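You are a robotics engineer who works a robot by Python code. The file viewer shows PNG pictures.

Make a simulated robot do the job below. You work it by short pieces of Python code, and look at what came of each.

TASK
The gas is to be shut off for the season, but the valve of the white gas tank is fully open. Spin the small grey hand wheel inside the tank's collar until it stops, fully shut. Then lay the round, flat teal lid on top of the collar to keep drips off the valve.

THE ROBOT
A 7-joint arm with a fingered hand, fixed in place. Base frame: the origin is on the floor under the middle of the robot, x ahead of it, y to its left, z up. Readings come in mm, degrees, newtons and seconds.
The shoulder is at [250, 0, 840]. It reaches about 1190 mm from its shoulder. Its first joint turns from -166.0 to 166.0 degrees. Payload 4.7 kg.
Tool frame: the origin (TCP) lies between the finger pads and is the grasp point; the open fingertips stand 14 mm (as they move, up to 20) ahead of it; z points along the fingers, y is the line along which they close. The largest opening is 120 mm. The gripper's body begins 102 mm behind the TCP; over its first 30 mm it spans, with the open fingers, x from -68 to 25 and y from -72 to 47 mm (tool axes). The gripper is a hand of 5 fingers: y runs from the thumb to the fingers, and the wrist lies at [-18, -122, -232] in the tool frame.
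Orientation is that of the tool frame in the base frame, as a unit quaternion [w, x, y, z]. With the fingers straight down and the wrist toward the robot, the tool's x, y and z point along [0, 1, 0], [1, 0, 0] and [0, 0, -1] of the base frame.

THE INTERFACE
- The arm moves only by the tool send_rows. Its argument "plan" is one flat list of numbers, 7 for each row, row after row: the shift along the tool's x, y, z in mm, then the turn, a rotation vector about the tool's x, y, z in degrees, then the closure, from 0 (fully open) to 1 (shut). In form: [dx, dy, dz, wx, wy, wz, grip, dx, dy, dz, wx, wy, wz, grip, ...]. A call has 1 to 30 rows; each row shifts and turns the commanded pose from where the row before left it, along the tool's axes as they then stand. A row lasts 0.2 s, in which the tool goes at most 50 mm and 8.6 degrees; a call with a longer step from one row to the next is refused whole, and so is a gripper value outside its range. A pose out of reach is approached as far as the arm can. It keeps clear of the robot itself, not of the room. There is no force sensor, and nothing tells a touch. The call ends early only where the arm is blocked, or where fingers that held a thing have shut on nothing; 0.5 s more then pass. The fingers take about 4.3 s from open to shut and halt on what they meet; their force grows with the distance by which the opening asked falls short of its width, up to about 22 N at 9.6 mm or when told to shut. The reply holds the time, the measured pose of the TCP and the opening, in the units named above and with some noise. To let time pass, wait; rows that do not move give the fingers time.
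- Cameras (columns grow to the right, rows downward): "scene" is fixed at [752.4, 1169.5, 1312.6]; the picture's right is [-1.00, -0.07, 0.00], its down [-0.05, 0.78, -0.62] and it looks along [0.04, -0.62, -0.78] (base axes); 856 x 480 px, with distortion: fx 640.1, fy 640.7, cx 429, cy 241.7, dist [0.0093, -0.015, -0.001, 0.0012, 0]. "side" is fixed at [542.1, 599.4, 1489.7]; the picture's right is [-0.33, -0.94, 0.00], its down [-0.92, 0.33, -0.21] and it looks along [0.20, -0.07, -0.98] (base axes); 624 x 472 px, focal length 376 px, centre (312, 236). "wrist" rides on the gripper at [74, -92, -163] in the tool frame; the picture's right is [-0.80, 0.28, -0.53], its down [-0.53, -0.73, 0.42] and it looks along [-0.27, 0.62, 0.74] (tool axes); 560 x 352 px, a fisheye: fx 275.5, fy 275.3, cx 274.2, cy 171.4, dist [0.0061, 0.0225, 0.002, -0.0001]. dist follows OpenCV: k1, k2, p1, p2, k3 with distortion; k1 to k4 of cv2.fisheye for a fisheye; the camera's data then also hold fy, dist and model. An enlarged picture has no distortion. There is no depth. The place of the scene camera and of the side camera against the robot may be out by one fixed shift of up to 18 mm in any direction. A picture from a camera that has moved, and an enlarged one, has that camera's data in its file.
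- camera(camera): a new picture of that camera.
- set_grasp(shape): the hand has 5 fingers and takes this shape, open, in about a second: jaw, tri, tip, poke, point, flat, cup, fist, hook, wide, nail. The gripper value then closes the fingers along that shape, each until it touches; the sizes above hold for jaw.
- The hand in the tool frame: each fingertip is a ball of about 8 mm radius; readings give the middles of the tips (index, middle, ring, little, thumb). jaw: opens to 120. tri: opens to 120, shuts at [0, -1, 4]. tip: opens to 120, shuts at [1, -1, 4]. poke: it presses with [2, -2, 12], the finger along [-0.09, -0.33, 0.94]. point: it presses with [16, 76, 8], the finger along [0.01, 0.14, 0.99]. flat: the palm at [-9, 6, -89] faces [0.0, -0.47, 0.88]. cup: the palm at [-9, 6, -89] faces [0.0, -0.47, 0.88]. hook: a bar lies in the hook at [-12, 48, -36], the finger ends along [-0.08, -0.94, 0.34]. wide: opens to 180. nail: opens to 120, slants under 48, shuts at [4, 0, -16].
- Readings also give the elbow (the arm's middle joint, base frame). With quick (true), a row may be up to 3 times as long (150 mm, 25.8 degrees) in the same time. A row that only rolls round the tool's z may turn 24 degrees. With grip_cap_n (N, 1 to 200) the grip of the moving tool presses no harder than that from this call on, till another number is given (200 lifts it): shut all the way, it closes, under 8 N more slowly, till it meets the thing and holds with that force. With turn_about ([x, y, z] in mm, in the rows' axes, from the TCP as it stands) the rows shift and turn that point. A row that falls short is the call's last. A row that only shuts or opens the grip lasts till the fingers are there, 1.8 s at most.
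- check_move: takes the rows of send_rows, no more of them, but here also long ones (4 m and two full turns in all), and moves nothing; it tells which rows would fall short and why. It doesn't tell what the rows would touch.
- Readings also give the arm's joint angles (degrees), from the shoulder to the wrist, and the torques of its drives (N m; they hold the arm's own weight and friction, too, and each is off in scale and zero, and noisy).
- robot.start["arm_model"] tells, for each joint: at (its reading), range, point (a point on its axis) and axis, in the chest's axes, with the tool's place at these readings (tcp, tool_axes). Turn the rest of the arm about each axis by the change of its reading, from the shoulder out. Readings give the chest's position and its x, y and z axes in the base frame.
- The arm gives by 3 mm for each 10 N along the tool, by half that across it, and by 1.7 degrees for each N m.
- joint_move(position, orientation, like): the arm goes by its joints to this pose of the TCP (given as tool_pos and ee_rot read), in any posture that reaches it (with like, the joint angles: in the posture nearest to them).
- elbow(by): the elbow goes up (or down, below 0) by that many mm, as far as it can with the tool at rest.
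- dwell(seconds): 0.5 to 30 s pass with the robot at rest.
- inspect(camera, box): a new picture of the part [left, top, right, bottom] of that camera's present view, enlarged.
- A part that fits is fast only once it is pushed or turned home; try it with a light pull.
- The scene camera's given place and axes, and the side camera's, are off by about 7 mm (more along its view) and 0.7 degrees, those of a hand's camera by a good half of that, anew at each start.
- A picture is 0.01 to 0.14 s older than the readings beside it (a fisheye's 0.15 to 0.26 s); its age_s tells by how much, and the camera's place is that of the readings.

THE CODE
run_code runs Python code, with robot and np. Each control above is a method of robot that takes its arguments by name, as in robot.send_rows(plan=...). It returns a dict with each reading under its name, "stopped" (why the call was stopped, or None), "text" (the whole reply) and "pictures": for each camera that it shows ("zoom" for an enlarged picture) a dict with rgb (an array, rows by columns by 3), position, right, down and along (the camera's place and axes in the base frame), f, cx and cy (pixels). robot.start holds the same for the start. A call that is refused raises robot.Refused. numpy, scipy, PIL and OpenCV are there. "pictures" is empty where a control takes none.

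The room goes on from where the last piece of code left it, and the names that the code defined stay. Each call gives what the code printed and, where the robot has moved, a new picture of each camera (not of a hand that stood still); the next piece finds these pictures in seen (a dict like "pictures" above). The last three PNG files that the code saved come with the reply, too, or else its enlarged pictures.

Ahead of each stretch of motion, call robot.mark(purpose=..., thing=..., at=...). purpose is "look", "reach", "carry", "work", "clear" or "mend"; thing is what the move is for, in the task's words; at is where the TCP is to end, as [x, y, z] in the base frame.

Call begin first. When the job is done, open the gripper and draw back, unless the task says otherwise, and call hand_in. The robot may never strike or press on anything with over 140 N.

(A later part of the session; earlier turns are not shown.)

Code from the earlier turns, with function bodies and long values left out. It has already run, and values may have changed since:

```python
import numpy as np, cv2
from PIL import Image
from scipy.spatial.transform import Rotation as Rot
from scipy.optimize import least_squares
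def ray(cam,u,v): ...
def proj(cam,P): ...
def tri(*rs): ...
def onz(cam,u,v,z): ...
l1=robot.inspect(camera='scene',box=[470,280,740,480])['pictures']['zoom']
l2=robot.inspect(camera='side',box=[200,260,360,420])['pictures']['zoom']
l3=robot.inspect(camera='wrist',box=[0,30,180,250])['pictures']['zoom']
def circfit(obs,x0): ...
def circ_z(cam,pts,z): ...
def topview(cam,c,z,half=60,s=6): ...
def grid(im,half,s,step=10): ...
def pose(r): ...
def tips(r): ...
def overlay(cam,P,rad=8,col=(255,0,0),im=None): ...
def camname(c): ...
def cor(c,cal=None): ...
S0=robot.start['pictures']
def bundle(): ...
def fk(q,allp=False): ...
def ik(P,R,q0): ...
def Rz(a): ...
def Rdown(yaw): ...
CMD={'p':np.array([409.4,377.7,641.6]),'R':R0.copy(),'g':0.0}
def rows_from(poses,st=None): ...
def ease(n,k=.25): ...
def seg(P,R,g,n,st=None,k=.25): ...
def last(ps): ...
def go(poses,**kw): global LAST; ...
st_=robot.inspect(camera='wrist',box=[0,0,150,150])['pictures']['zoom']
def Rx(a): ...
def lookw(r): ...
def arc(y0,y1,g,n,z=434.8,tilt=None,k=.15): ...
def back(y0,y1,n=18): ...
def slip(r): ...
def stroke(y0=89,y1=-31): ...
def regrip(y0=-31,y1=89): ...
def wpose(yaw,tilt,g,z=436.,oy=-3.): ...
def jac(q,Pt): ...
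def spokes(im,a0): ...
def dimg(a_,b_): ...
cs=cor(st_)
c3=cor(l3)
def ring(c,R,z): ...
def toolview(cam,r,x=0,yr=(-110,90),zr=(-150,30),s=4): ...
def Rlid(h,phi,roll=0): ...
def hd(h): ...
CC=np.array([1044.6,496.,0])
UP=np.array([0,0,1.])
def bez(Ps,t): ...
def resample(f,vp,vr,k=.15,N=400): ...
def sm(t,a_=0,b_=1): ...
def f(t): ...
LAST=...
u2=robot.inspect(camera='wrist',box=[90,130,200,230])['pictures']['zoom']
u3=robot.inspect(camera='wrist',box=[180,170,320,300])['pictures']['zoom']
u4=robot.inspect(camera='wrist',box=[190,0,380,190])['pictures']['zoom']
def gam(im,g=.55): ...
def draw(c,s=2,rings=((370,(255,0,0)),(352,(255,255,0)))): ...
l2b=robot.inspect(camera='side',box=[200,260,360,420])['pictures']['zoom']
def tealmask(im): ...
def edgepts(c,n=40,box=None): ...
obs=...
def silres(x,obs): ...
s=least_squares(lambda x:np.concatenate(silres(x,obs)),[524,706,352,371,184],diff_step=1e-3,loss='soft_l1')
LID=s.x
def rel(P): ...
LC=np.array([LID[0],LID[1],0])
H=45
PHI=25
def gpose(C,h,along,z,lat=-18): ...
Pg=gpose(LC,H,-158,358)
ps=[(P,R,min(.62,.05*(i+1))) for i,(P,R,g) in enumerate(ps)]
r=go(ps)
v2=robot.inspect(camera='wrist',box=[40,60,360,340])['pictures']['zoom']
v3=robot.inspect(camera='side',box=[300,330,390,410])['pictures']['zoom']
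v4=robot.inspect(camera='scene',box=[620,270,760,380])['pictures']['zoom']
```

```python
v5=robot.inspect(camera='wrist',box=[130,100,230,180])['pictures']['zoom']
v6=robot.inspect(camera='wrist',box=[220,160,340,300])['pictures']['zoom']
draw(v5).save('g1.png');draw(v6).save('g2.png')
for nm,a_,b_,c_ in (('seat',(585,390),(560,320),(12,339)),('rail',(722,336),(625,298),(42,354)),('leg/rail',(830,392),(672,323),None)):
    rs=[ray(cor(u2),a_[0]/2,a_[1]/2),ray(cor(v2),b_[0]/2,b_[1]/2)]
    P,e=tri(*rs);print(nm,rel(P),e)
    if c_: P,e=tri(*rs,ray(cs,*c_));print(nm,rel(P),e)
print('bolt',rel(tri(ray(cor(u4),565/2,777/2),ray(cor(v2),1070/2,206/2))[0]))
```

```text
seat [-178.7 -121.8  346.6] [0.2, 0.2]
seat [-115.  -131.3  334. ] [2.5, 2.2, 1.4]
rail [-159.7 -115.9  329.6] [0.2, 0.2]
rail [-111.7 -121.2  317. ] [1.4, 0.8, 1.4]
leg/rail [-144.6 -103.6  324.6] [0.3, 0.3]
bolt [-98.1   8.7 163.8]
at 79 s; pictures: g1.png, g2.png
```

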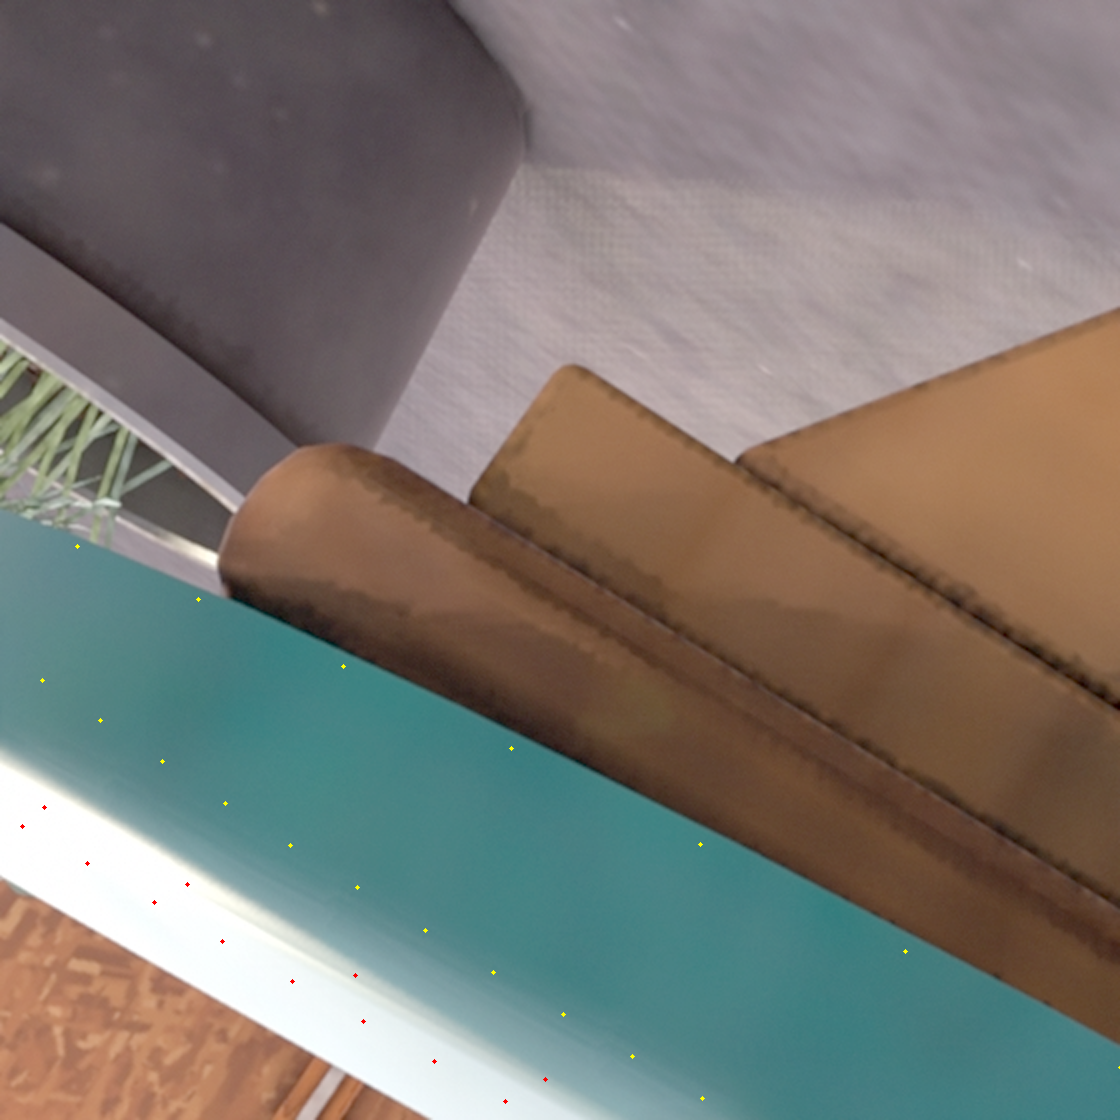

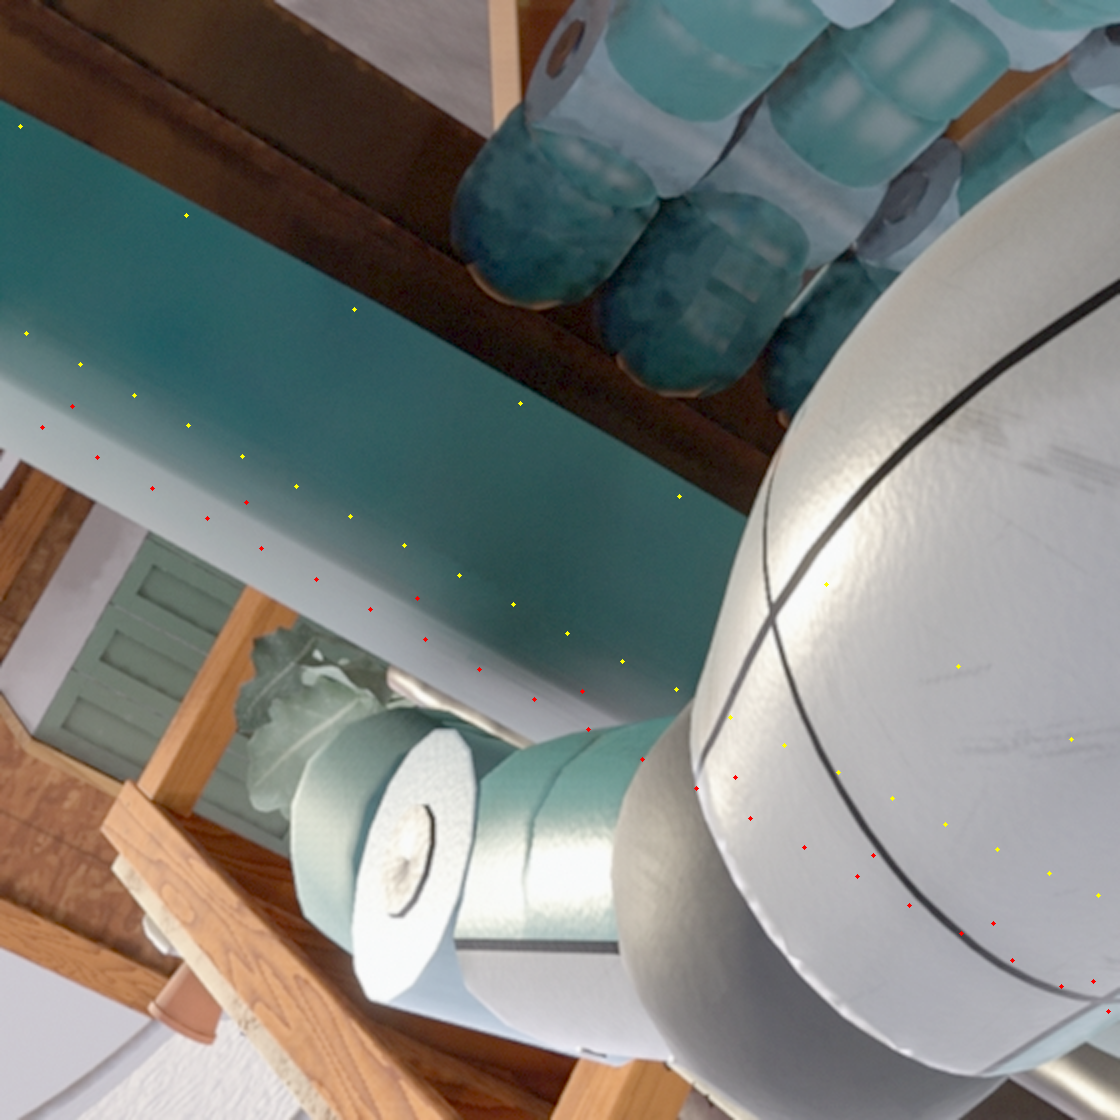

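```python
Pg=gpose(LC,H,-151.5,360)
robot.mark(purpose='reach',thing='round, flat teal lid',at=[float(v) for v in Pg])
ps=seg(Pg,Rlid(H,PHI),.72,3)+[(Pg,Rlid(H,PHI),1.0),(Pg,Rlid(H,PHI),1.0)]
r=go(ps);print(r['text']);print([rel(t) for t in tips(r)])
v2=robot.inspect(camera='wrist',box=[40,60,360,340])['pictures']['zoom']
v3=robot.inspect(camera='side',box=[300,330,390,410])['pictures']['zoom']
draw(v2).save('g1.png');Image.fromarray(v3['rgb']).save('g2.png')
```

```text
t 80.4 stopped None pos [427.7 586.8 358.8] err [-0.8  0.7 -1.2] rot err [-0.4  0.4  0.5] w 29.3
t: 80.4
tool_pos: [427.7, 586.8, 358.8]
ee_rot: [0.778, -0.501, 0.205, -0.318]
gripper_width: 29.3
shape: jaw
fingertips: [[7.7, 19.0, 3.1], [-12.5, 19.3, 2.2], [-31.5, 20.0, 0.1], [-51.1, 21.6, -13.1], [0.8, -21.6, 2.8]]
joint angles: [-92.4, 67.4, 42.9, 78.8, -134.2, 83.8, 6.6]
joint torques: [-0.64, -27.6, -9.99, 0.72, -0.07, -0.03, 0.04]
elbow: [233.5, 437.9, 807.9]
joints allow a turn about the tool's z of: [30.0, -100.0]
chest position: [249.3, 0.2, 839.8]
chest axes: [[1.0, 0.0, 0.0], [0.0, 1.0, 0.0], [0.0, 0.0, 1.0]]
[array([-140.8,  -24.5,  342.8]), array([-141.7,   -4.3,  342.1]), array([-143.5,   14.6,  340.6]), array([-155. ,   34.1,  333.7]), array([-157.9,  -17.8,  379.6])]
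at 80 s; pictures: scene, wrist, side, g1.png, g2.png
```

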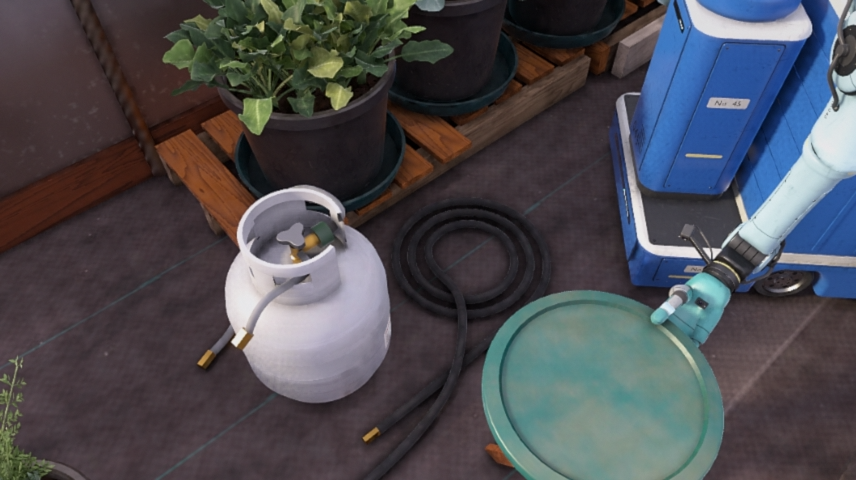

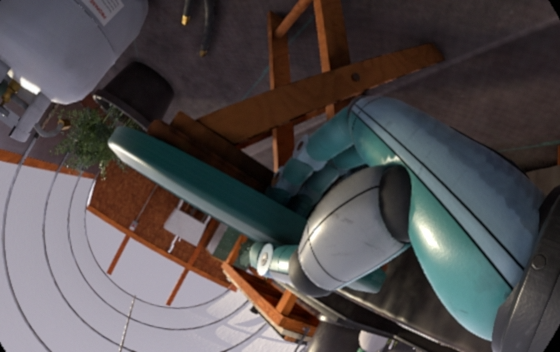

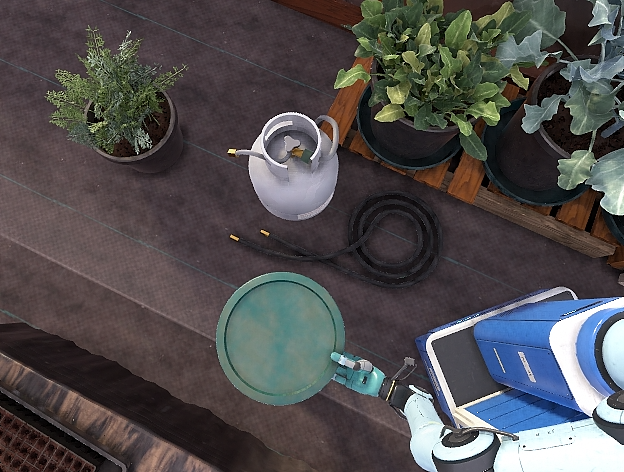

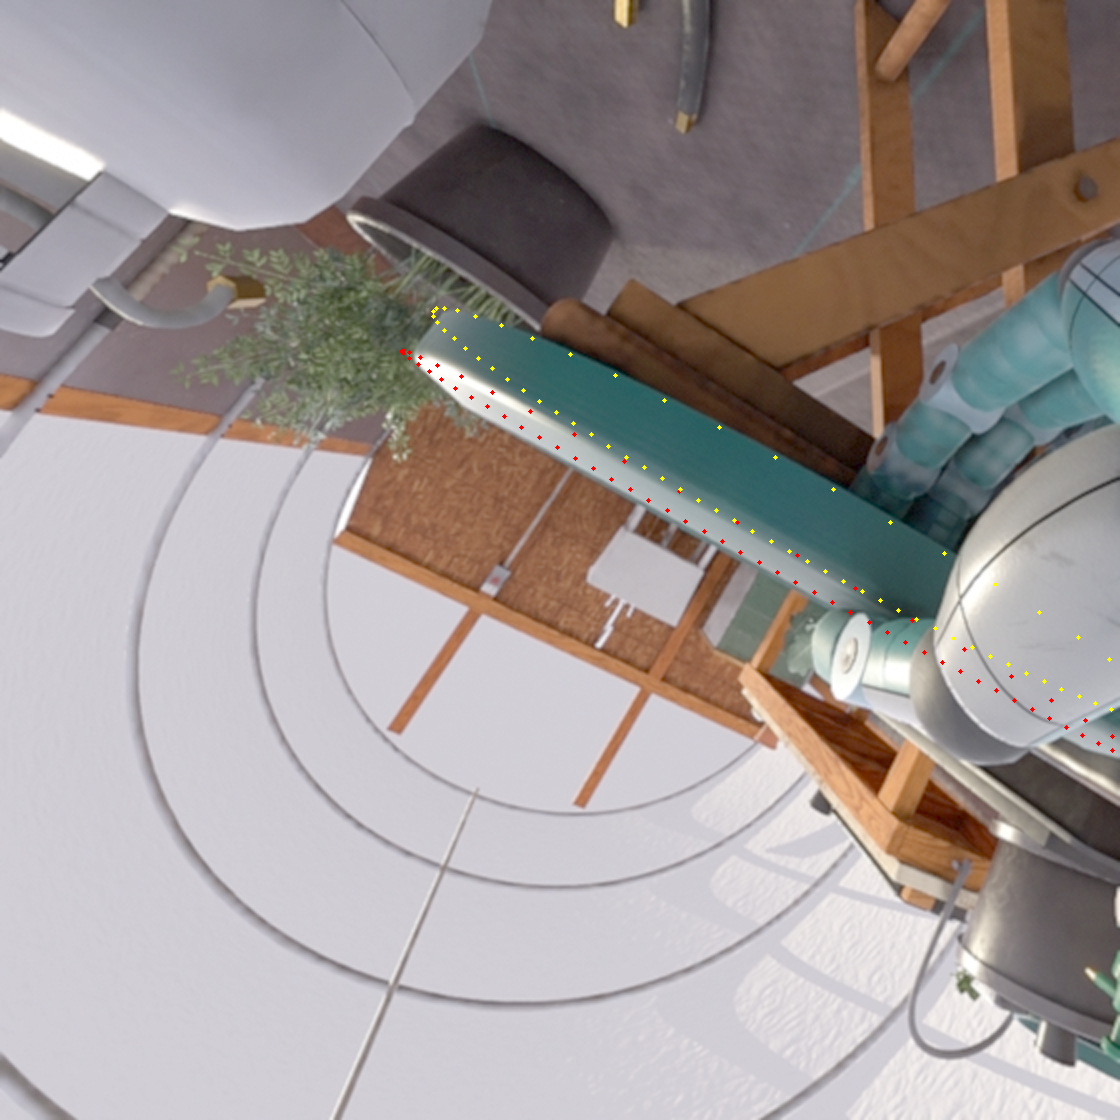

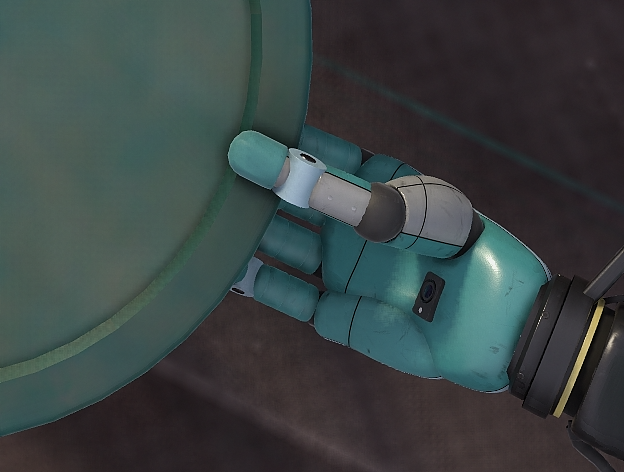

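```python
Pl=Pg+45*UP
robot.mark(purpose='carry',thing='round, flat teal lid',at=[float(v) for v in Pl])
r=go(seg(Pl,Rlid(H,PHI),1.0,7,k=.35));print(r['text'])
def lidpts(x):
    Rm=Rot.from_rotvec(np.radians([x[3],x[4],0])).as_matrix()
    Pm=np.vstack([ring([0,0],181.7,21),ring([0,0],184.7,18),ring([0,0],184.7,0)])
    return Pm@Rm.T+x[:3]
def fitlid(obs,x0):
    def res(x):
        out=[]
        for c,pts in obs:
            cc=cor(c);hull=cv2.convexHull(proj(cc,lidpts(x)).astype(np.float32))
            d=(x[:3]-cc['position'])@cc['along']
            out.append(np.array([cv2.pointPolygonTest(hull,(float(u),float(v)),True) for u,v in pts])*d/cc['f'])
        return np.concatenate(out)
    def jc(x): return np.stack([(res(x+e)-res(x-e))/.4 for e in np.eye(5)*.2],1)
    s=least_squares(res,x0,jac=jc,loss='soft_l1');s=least_squares(res,s.x,jac=jc,loss='cauchy')
    return s.x,np.median(np.abs(s.fun))
m1=robot.inspect(camera='scene',box=[470,260,750,480])['pictures']['zoom']
m2=robot.inspect(camera='side',box=[200,260,360,420])['pictures']['zoom']
m3=robot.inspect(camera='wrist',box=[40,60,360,340])['pictures']['zoom']
x_ref,e=fitlid([(l1,edgepts(l1,80)),(l2,edgepts(l2,80))],np.array([523,706,350,0,0.]));print('at rest',x_ref,e)
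x,e=fitlid([(m1,edgepts(m1,80)),(m2,edgepts(m2,80))],np.array([523,706,390,0,0.]));print('held',x,e,'droop',x[3:]@hd(H+90)[:2],'roll',x[3:]@hd(H)[:2])
draw(m3,rings=((415,(255,0,0)),(397,(255,255,0)))).save('g1.png')
```

```text
t 82.2 stopped None pos [429.7 587.7 402.4] err [ 1.2  1.6 -2.6] rot err [-0.7  0.2  0. ] w 27.6
t: 82.2
tool_pos: [429.7, 587.7, 402.4]
ee_rot: [0.776, -0.502, 0.205, -0.323]
gripper_width: 27.6
shape: jaw
fingertips: [[7.0, 20.2, 3.0], [-12.9, 22.4, 2.9], [-33.5, 18.9, 0.1], [-51.1, 21.6, -13.1], [0.8, -21.6, 2.8]]
joint angles: [-92.6, 61.5, 43.7, 83.6, -133.6, 83.5, 6.2]
joint torques: [-1.21, -33.32, -14.75, -1.2, 0.61, 3.51, -0.01]
elbow: [229.8, 437.7, 849.6]
joints allow a turn about the tool's z of: [30.0, -100.0]
chest position: [249.4, 0.4, 839.8]
chest axes: [[1.0, 0.0, -0.0001], [0.0, 1.0, -0.0003], [0.0001, 0.0003, 1.0]]
at rest [523.4 706.4 349.9  -0.2   0.1] 0.4821939339160254
held [525.7 704.8 376.4  -3.5   4.4] 0.8076851961838376 droop 5.622571244836131 roll 0.6401847539148772
at 82 s; pictures: scene, wrist, side, g1.png
```

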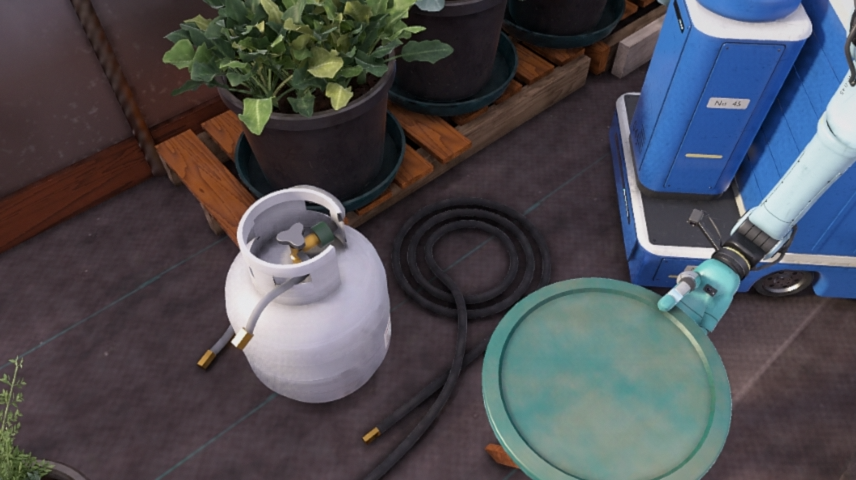

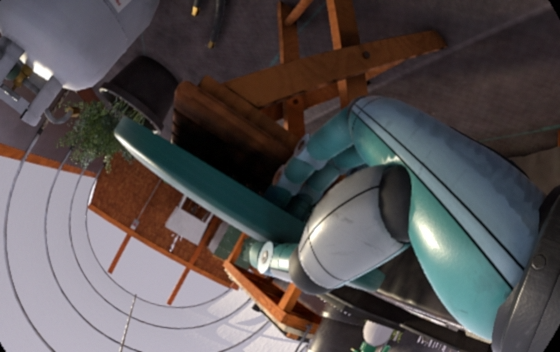

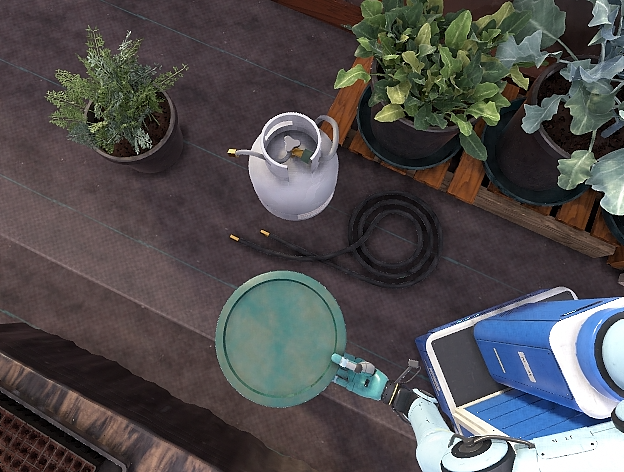

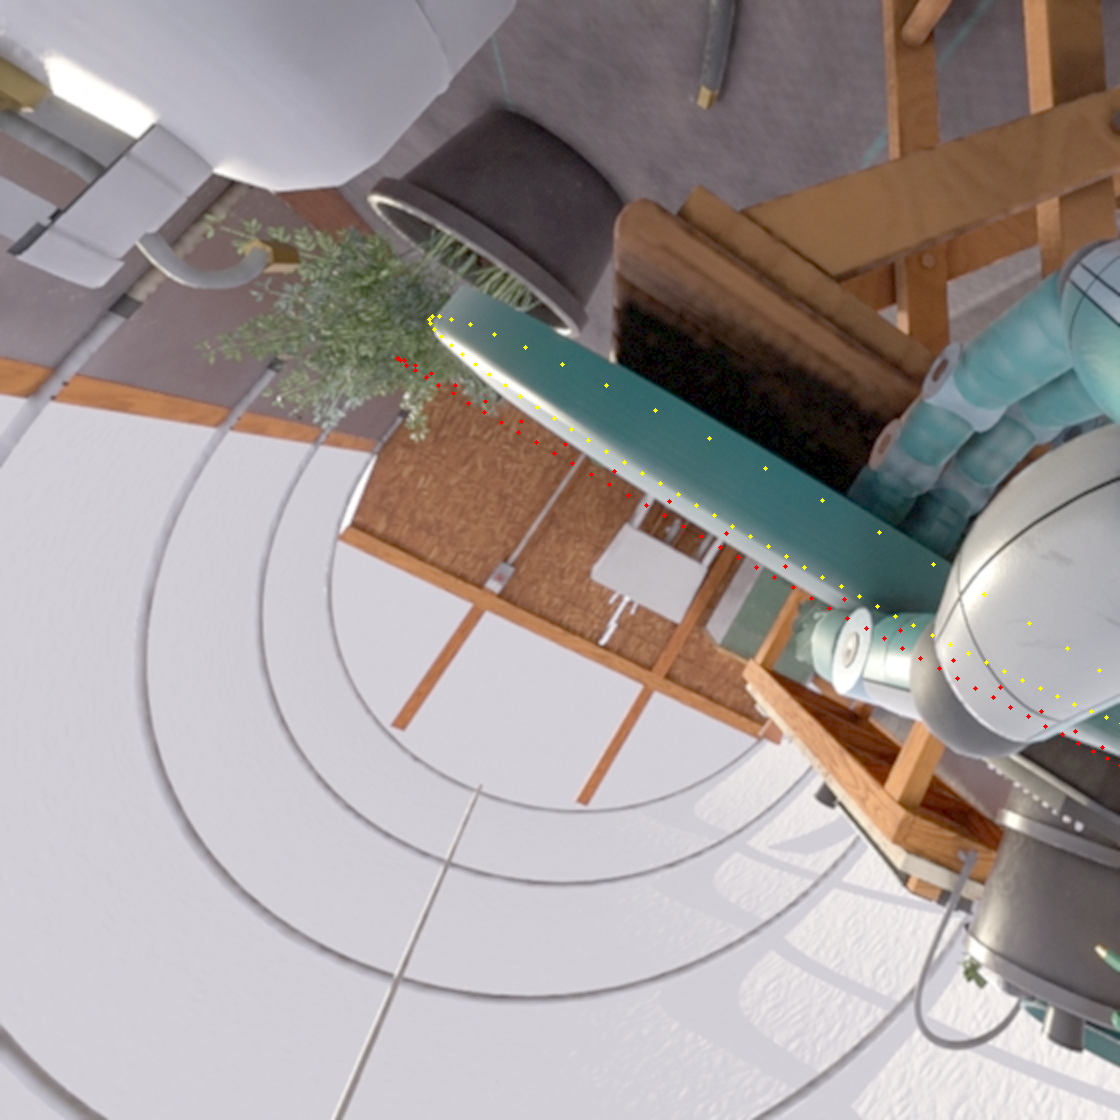

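```python
m1=robot.inspect(camera='scene',box=[470,260,750,480]);print(m1['text']);m1=m1['pictures']['zoom']
m2=robot.inspect(camera='side',box=[200,260,360,420])['pictures']['zoom']
x2,e=fitlid([(m1,edgepts(m1,80)),(m2,edgepts(m2,80))],x);print('held',x2,e)
H2=12;PHI2=30.5
off=CMD['R'].T@(x2[:3]-CMD['p']);print('lid centre in tool',off)
c0=x2[:3].copy();c1_=CC+492*UP
ctrl=[c0,c0+[0,0,130],[800,600,545],c1_+[-40,15,45],c1_]
def f(t):
    R=Rlid(H+(H2-H)*sm(t,.1,.95),PHI+(PHI2-PHI)*sm(t,0,.3))
    return bez(ctrl,t)-R@off,R,1.0
path=resample(f,27,4,k=.3);print(len(path),path[-1][0])
t=robot.check_move(plan=rows_from(path[:30]))['text'];print(t)
if t.startswith('every') and len(path)<=30 and abs(x2[2]-x[2])<2:
    robot.mark(purpose='carry',thing='round, flat teal lid',at=[float(v) for v in path[-1][0]])
    r=go(path);print(r['text'])
    n1=robot.inspect(camera='scene',box=[165,110,425,340])['pictures']['zoom']
    n2=robot.inspect(camera='side',box=[210,60,370,220])['pictures']['zoom']
    n3=robot.inspect(camera='wrist',box=[40,30,360,310])['pictures']['zoom']
    Image.fromarray(n1['rgb']).save('g1.png');Image.fromarray(n2['rgb']).save('g2.png');draw(n3,rings=()).save('g3.png')
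```

```text
2.18 times; it has an f, cx and cy of its own
held [525.6 704.8 376.4  -3.4   4.4] 0.7861847847822734
lid centre in tool [-15.2  90.4 126.2]
29 [896.5 448.9 505.8]
every row is in reach
fingertips at the last pose, as now bent (base frame): [[912.0, 449.0, 488.0], [908.0, 469.0, 486.0], [900.0, 487.0, 487.0], [886.0, 503.0, 477.0], [890.0, 450.0, 524.0]]
t 88.6 stopped None pos [900. 453. 504.] err [ 3.5  4.1 -1.8] rot err [0.  0.3 0.4] w 27.9
t: 88.6
tool_pos: [900.0, 453.0, 504.0]
ee_rot: [0.676, -0.388, 0.313, -0.543]
gripper_width: 27.9
shape: jaw
fingertips: [[7.0, 20.2, 3.0], [-12.9, 22.4, 2.9], [-32.8, 19.2, 0.9], [-51.1, 21.6, -13.1], [-0.3, -22.9, 2.8]]
joint angles: [-46.8, 59.0, 34.0, 76.9, -144.4, 75.0, -5.9]
joint torques: [-1.44, -38.96, -22.77, -6.85, -0.27, 3.38, -0.19]
elbow: [560.1, 328.5, 911.4]
joints allow a turn about the tool's z of: [20.0, -100.0]
chest position: [249.5, 0.4, 839.8]
chest axes: [[1.0, 0.0, -0.0003], [0.0, 1.0, -0.0002], [0.0003, 0.0002, 1.0]]
at 89 s; pictures: scene, wrist, side, g1.png, g2.png, g3.png
```

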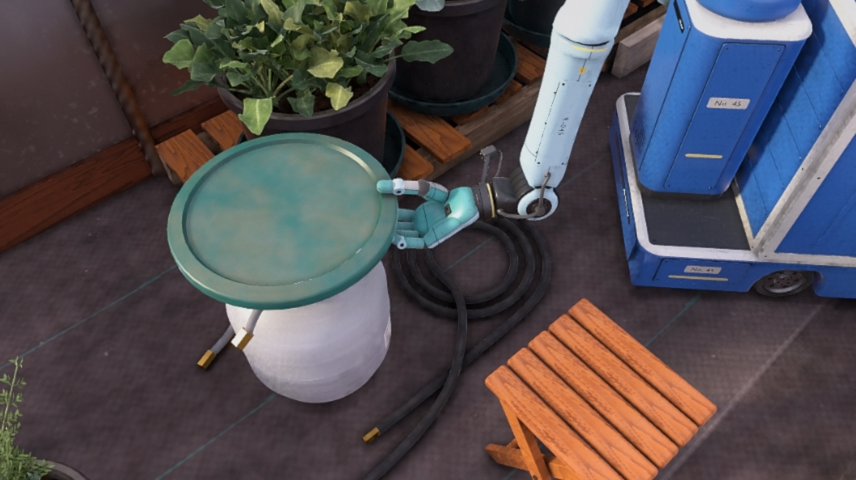

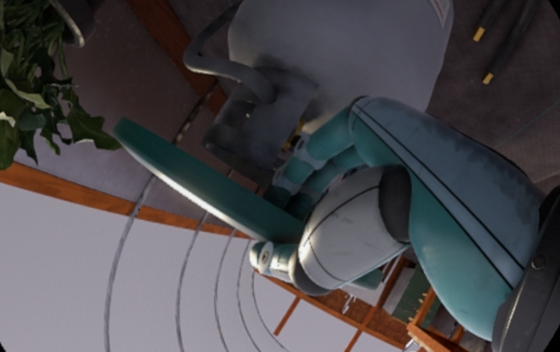

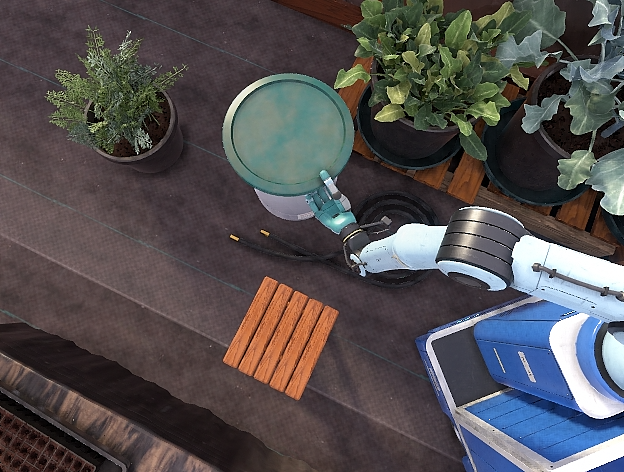

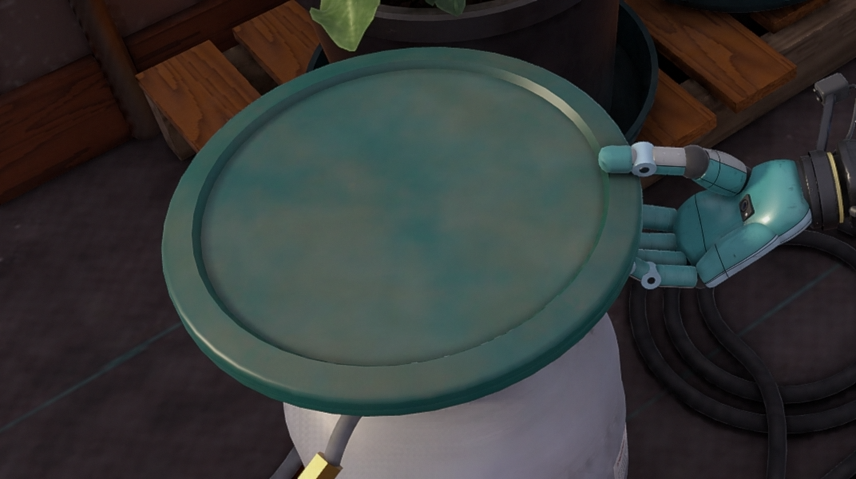

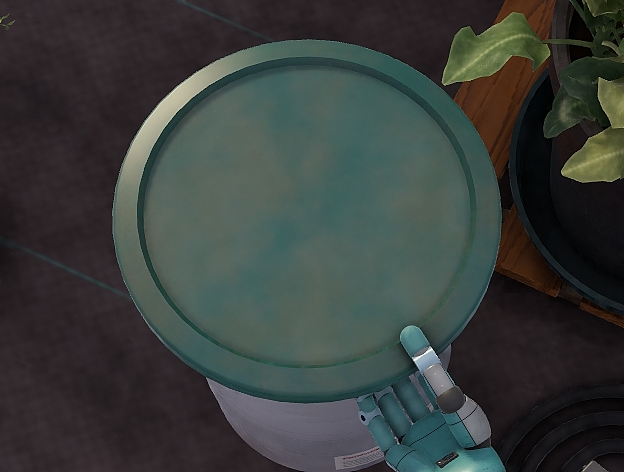

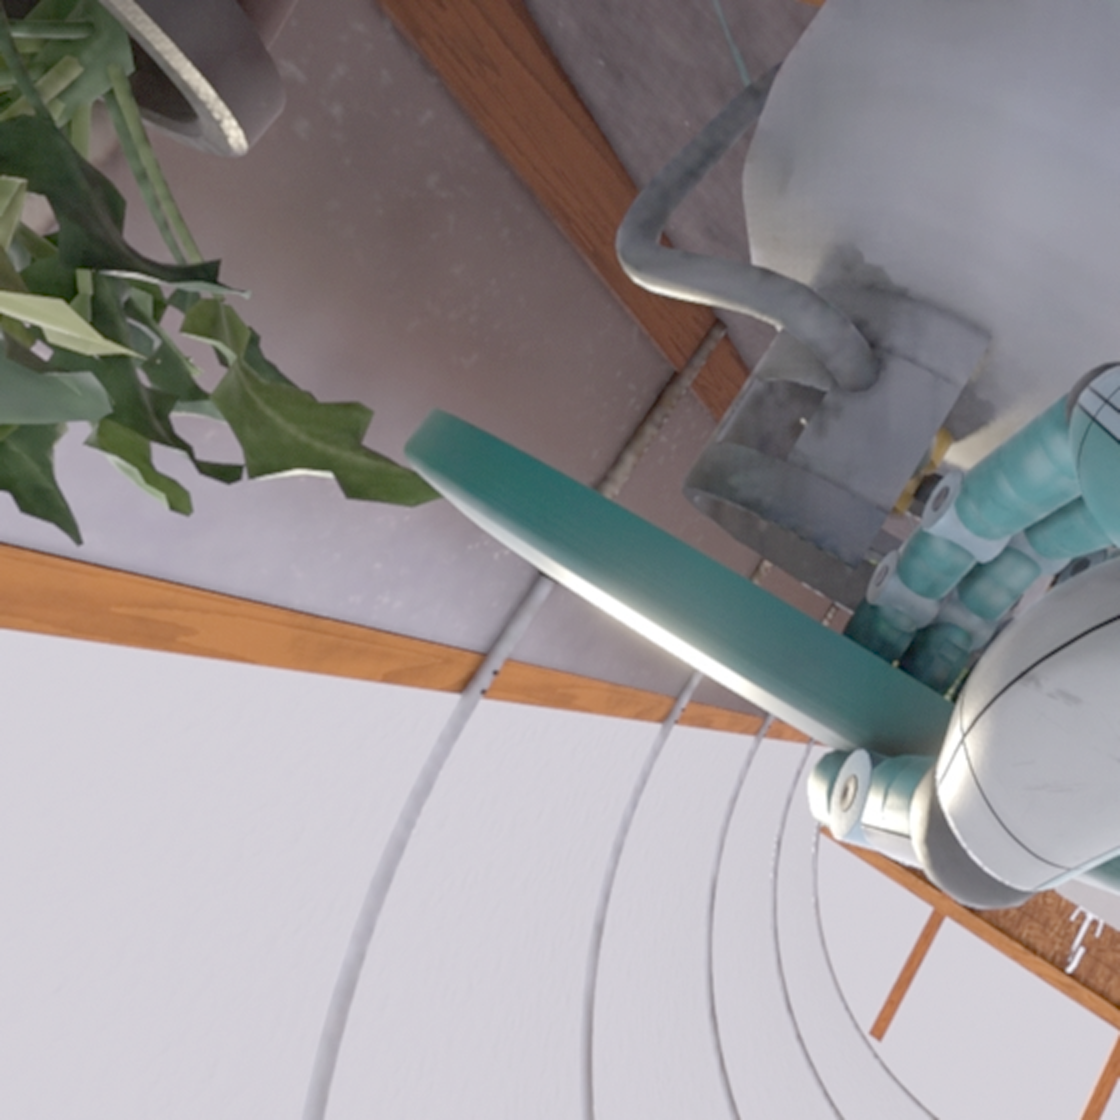

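```python
def near(c,x,tol=14,n=120):
    im=cv2.GaussianBlur(c['rgb'],(0,0),1).astype(float);m=((im[...,1]-im[...,0])/(im.sum(2)+30)>.012).astype(np.uint8)
    m=cv2.morphologyEx(m,cv2.MORPH_OPEN,np.ones((5,5),np.uint8))
    p=np.vstack([k[:,0] for k in cv2.findContours(m,cv2.RETR_EXTERNAL,cv2.CHAIN_APPROX_NONE)[0]]).astype(float)
    hull=cv2.convexHull(proj(cor(c),lidpts(x)).astype(np.float32))
    p=p[[abs(cv2.pointPolygonTest(hull,(u,v),True))<tol for u,v in p]]
    return p[np.linspace(0,len(p)-1,n).astype(int)]
x=np.array([1047,499,490,0,0.])
for tol in (14,5):
    x,e=fitlid([(n1,near(n1,x,tol)),(n2,near(n2,x,tol))],x);print(x,e,'droop',x[3:]@hd(H2+90)[:2],'roll',x[3:]@hd(H2)[:2])
def show(c,x,name,s=2):
    im=cv2.resize(gam(c['rgb'],.7),None,fx=s,fy=s,interpolation=cv2.INTER_CUBIC)
    for Pm,col in ((lidpts(x)[72:],(255,0,0)),(ring(CC,88,463),(255,255,0))):
        for u,v in proj(cor(c),Pm):
            if abs(u)<3000 and abs(v)<3000: cv2.circle(im,(int(u*s),int(v*s)),2,col,-1)
    Image.fromarray(im).save(name)
show(n1,x,'g1.png',1.5);show(n3,x,'g3.png')
xh=x
```

```text
[1045.3  499.7  495.1    0.7   -0.2] 0.535452715191203 droop -0.3095850200520006 roll 0.6329250149334319
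[1045.3  499.7  494.9    0.7   -0.2] 0.4825777730220672 droop -0.33889446425930875 roll 0.6679940142317774
at 89 s; pictures: g1.png, g3.png
```

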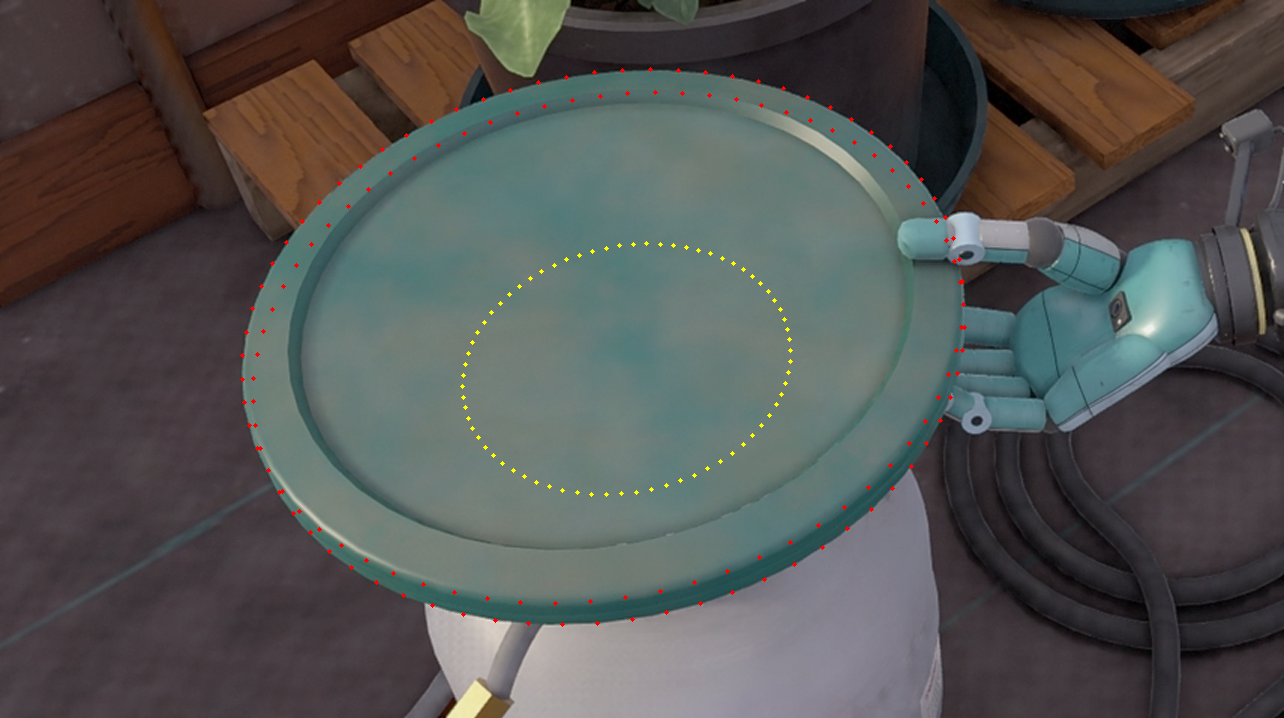

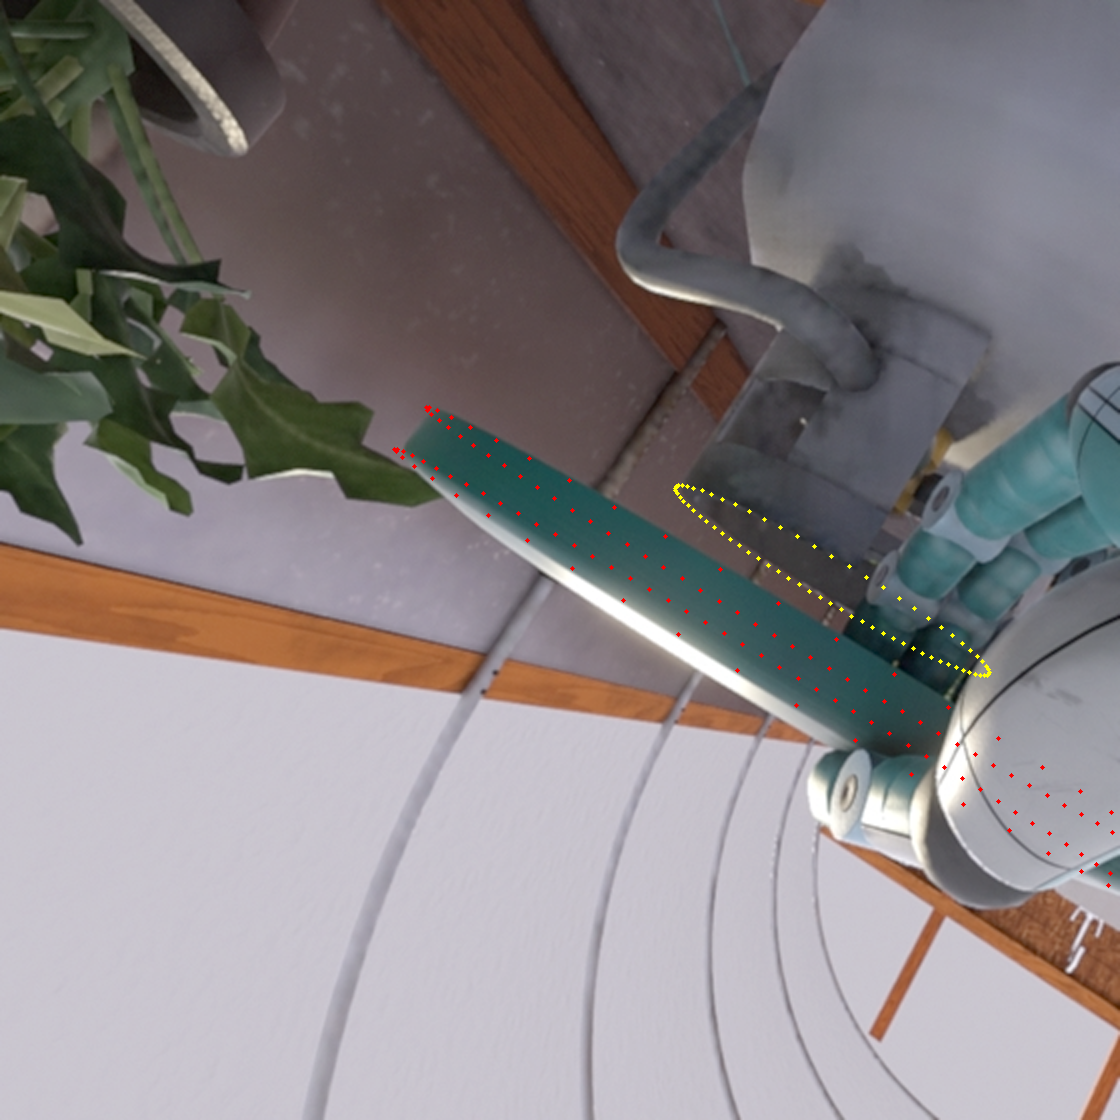

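```python
P1=CMD['p']+[-1,-3.5,-30];P2=P1+[0,0,-3.2]
robot.mark(purpose='carry',thing='round, flat teal lid',at=[float(v) for v in P2+[3.5,4.1,-1]])
ps=seg(P1,Rlid(H2,PHI2-.3),1.0,6,k=.35);ps+=seg(P2,Rlid(H2,26.5),1.0,3,st=last(ps))
r=go(ps);print(r['text'])
def meas(x0):
    n1=robot.inspect(camera='scene',box=[165,120,425,350])['pictures']['zoom']
    n2=robot.inspect(camera='side',box=[210,60,370,220])['pictures']['zoom']
    n3=robot.inspect(camera='wrist',box=[40,30,360,310])['pictures']['zoom']
    x=np.array(x0,float)
    for tol in (14,5): x,e=fitlid([(n1,near(n1,x,tol)),(n2,near(n2,x,tol))],x)
    print('lid',x,e);show(n1,x,'g1.png',1);Image.fromarray(gam(n3['rgb'],.7)).resize((840,840),Image.BICUBIC).save('g3.png');return x
x=meas([1044.5,496,463,0,0])
```

```text
t 90.9 stopped None pos [898.  449.2 473.1] err [2.5 3.8 0.5] rot err [ 0.1 -0.6  0.3] w 27.5
t: 90.9
tool_pos: [898.0, 449.2, 473.1]
ee_rot: [0.664, -0.407, 0.327, -0.535]
gripper_width: 27.5
shape: jaw
fingertips: [[7.0, 20.2, 3.0], [-12.7, 21.4, 3.2], [-33.1, 20.6, 0.9], [-51.1, 21.6, -13.1], [-0.1, -21.0, 2.8]]
joint angles: [-46.7, 60.8, 34.0, 75.9, -144.3, 72.5, -5.6]
joint torques: [-1.58, -34.17, -19.46, -4.54, -0.31, 1.43, -0.13]
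elbow: [557.8, 328.5, 895.4]
joints allow a turn about the tool's z of: [20.0, -110.0]
chest position: [249.4, 0.3, 839.8]
chest axes: [[1.0, -0.0001, -0.0001], [0.0001, 1.0, -0.0001], [0.0001, 0.0001, 1.0]]
lid [1043.7  495.2  465.3    0.    -0.9] 0.5226697357325985
at 91 s; pictures: scene, wrist, side, g1.png, g3.png
```

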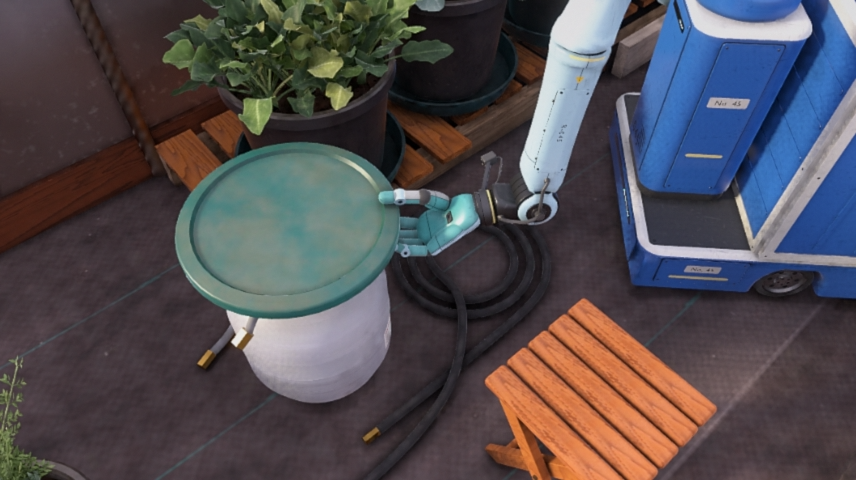

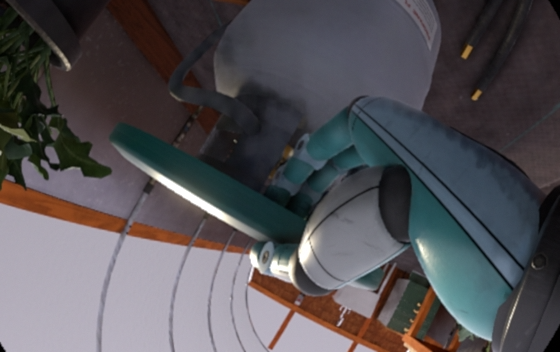

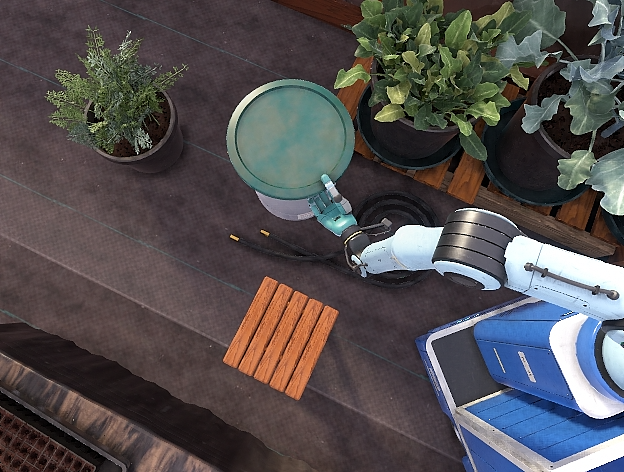

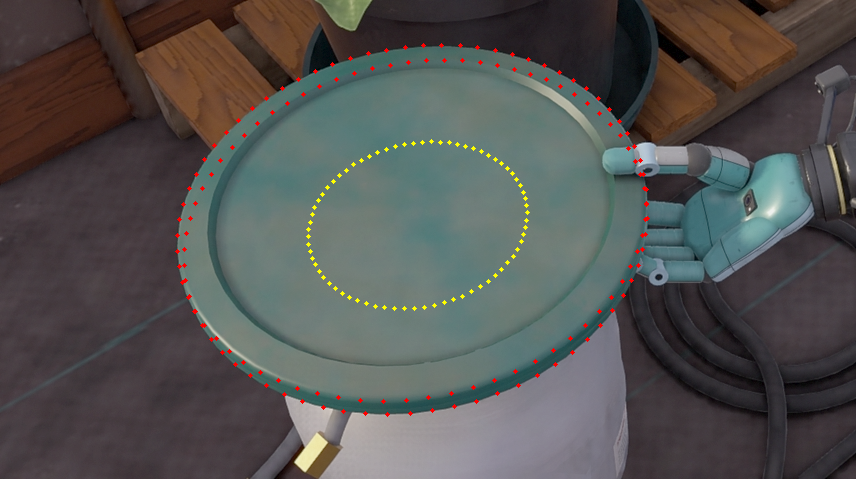

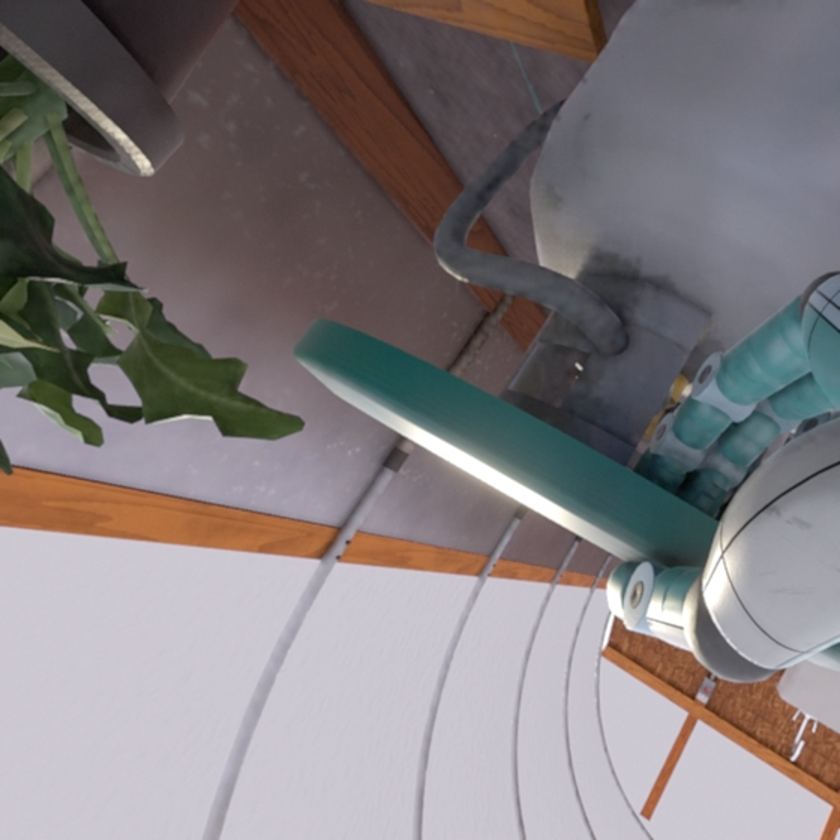

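```python
Pb=CMD['p']-170*hd(H2)
robot.mark(purpose='clear',thing='round, flat teal lid',at=[float(v) for v in Pb+[2.5,3.8,0]])
ps=[(CMD['p'].copy(),CMD['R'],.48)];ps+=seg(Pb,CMD['R'],.3,9,st=last(ps),k=.35)
r=go(ps);print(r['text'])
x=meas(x)
import time;time.sleep(2)
x=meas(x)
fin=robot.camera(camera='scene')['pictures']['scene']
Image.fromarray(((fin['rgb'].astype(int)+S0['scene']['rgb'])//2).astype(np.uint8)).save('blend.png')
```

```text
t 94.6 stopped None pos [731.  413.5 471.8] err [ 1.8  3.4 -0.8] rot err [-0.1  0.1  0.4] w 82.2
t: 94.6
tool_pos: [731.0, 413.5, 471.8]
ee_rot: [0.662, -0.411, 0.33, -0.533]
gripper_width: 82.2
shape: jaw
fingertips: [[6.4, 49.8, 4.3], [-12.5, 50.3, 3.6], [-33.0, 50.5, 1.3], [-51.4, 53.7, -16.1], [0.3, -50.6, 3.1]]
joint angles: [-59.5, 54.7, 41.4, 89.7, -133.5, 83.4, 4.3]
joint torques: [-1.17, -29.45, -14.43, -0.98, 0.26, 1.86, 0.02]
elbow: [471.0, 374.4, 911.9]
joints allow a turn about the tool's z of: [30.0, -90.0]
chest position: [249.4, 0.3, 839.8]
chest axes: [[1.0, -0.0001, -0.0001], [0.0001, 1.0, -0.0002], [0.0001, 0.0002, 1.0]]
lid [1044.   494.6  464.2    0.    -0.1] 0.48344531830152865
lid [1044.1  494.5  464.     0.    -0.1] 0.4430671781098819
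at 95 s; pictures: scene, wrist, side, g1.png, g3.png, blend.png
```

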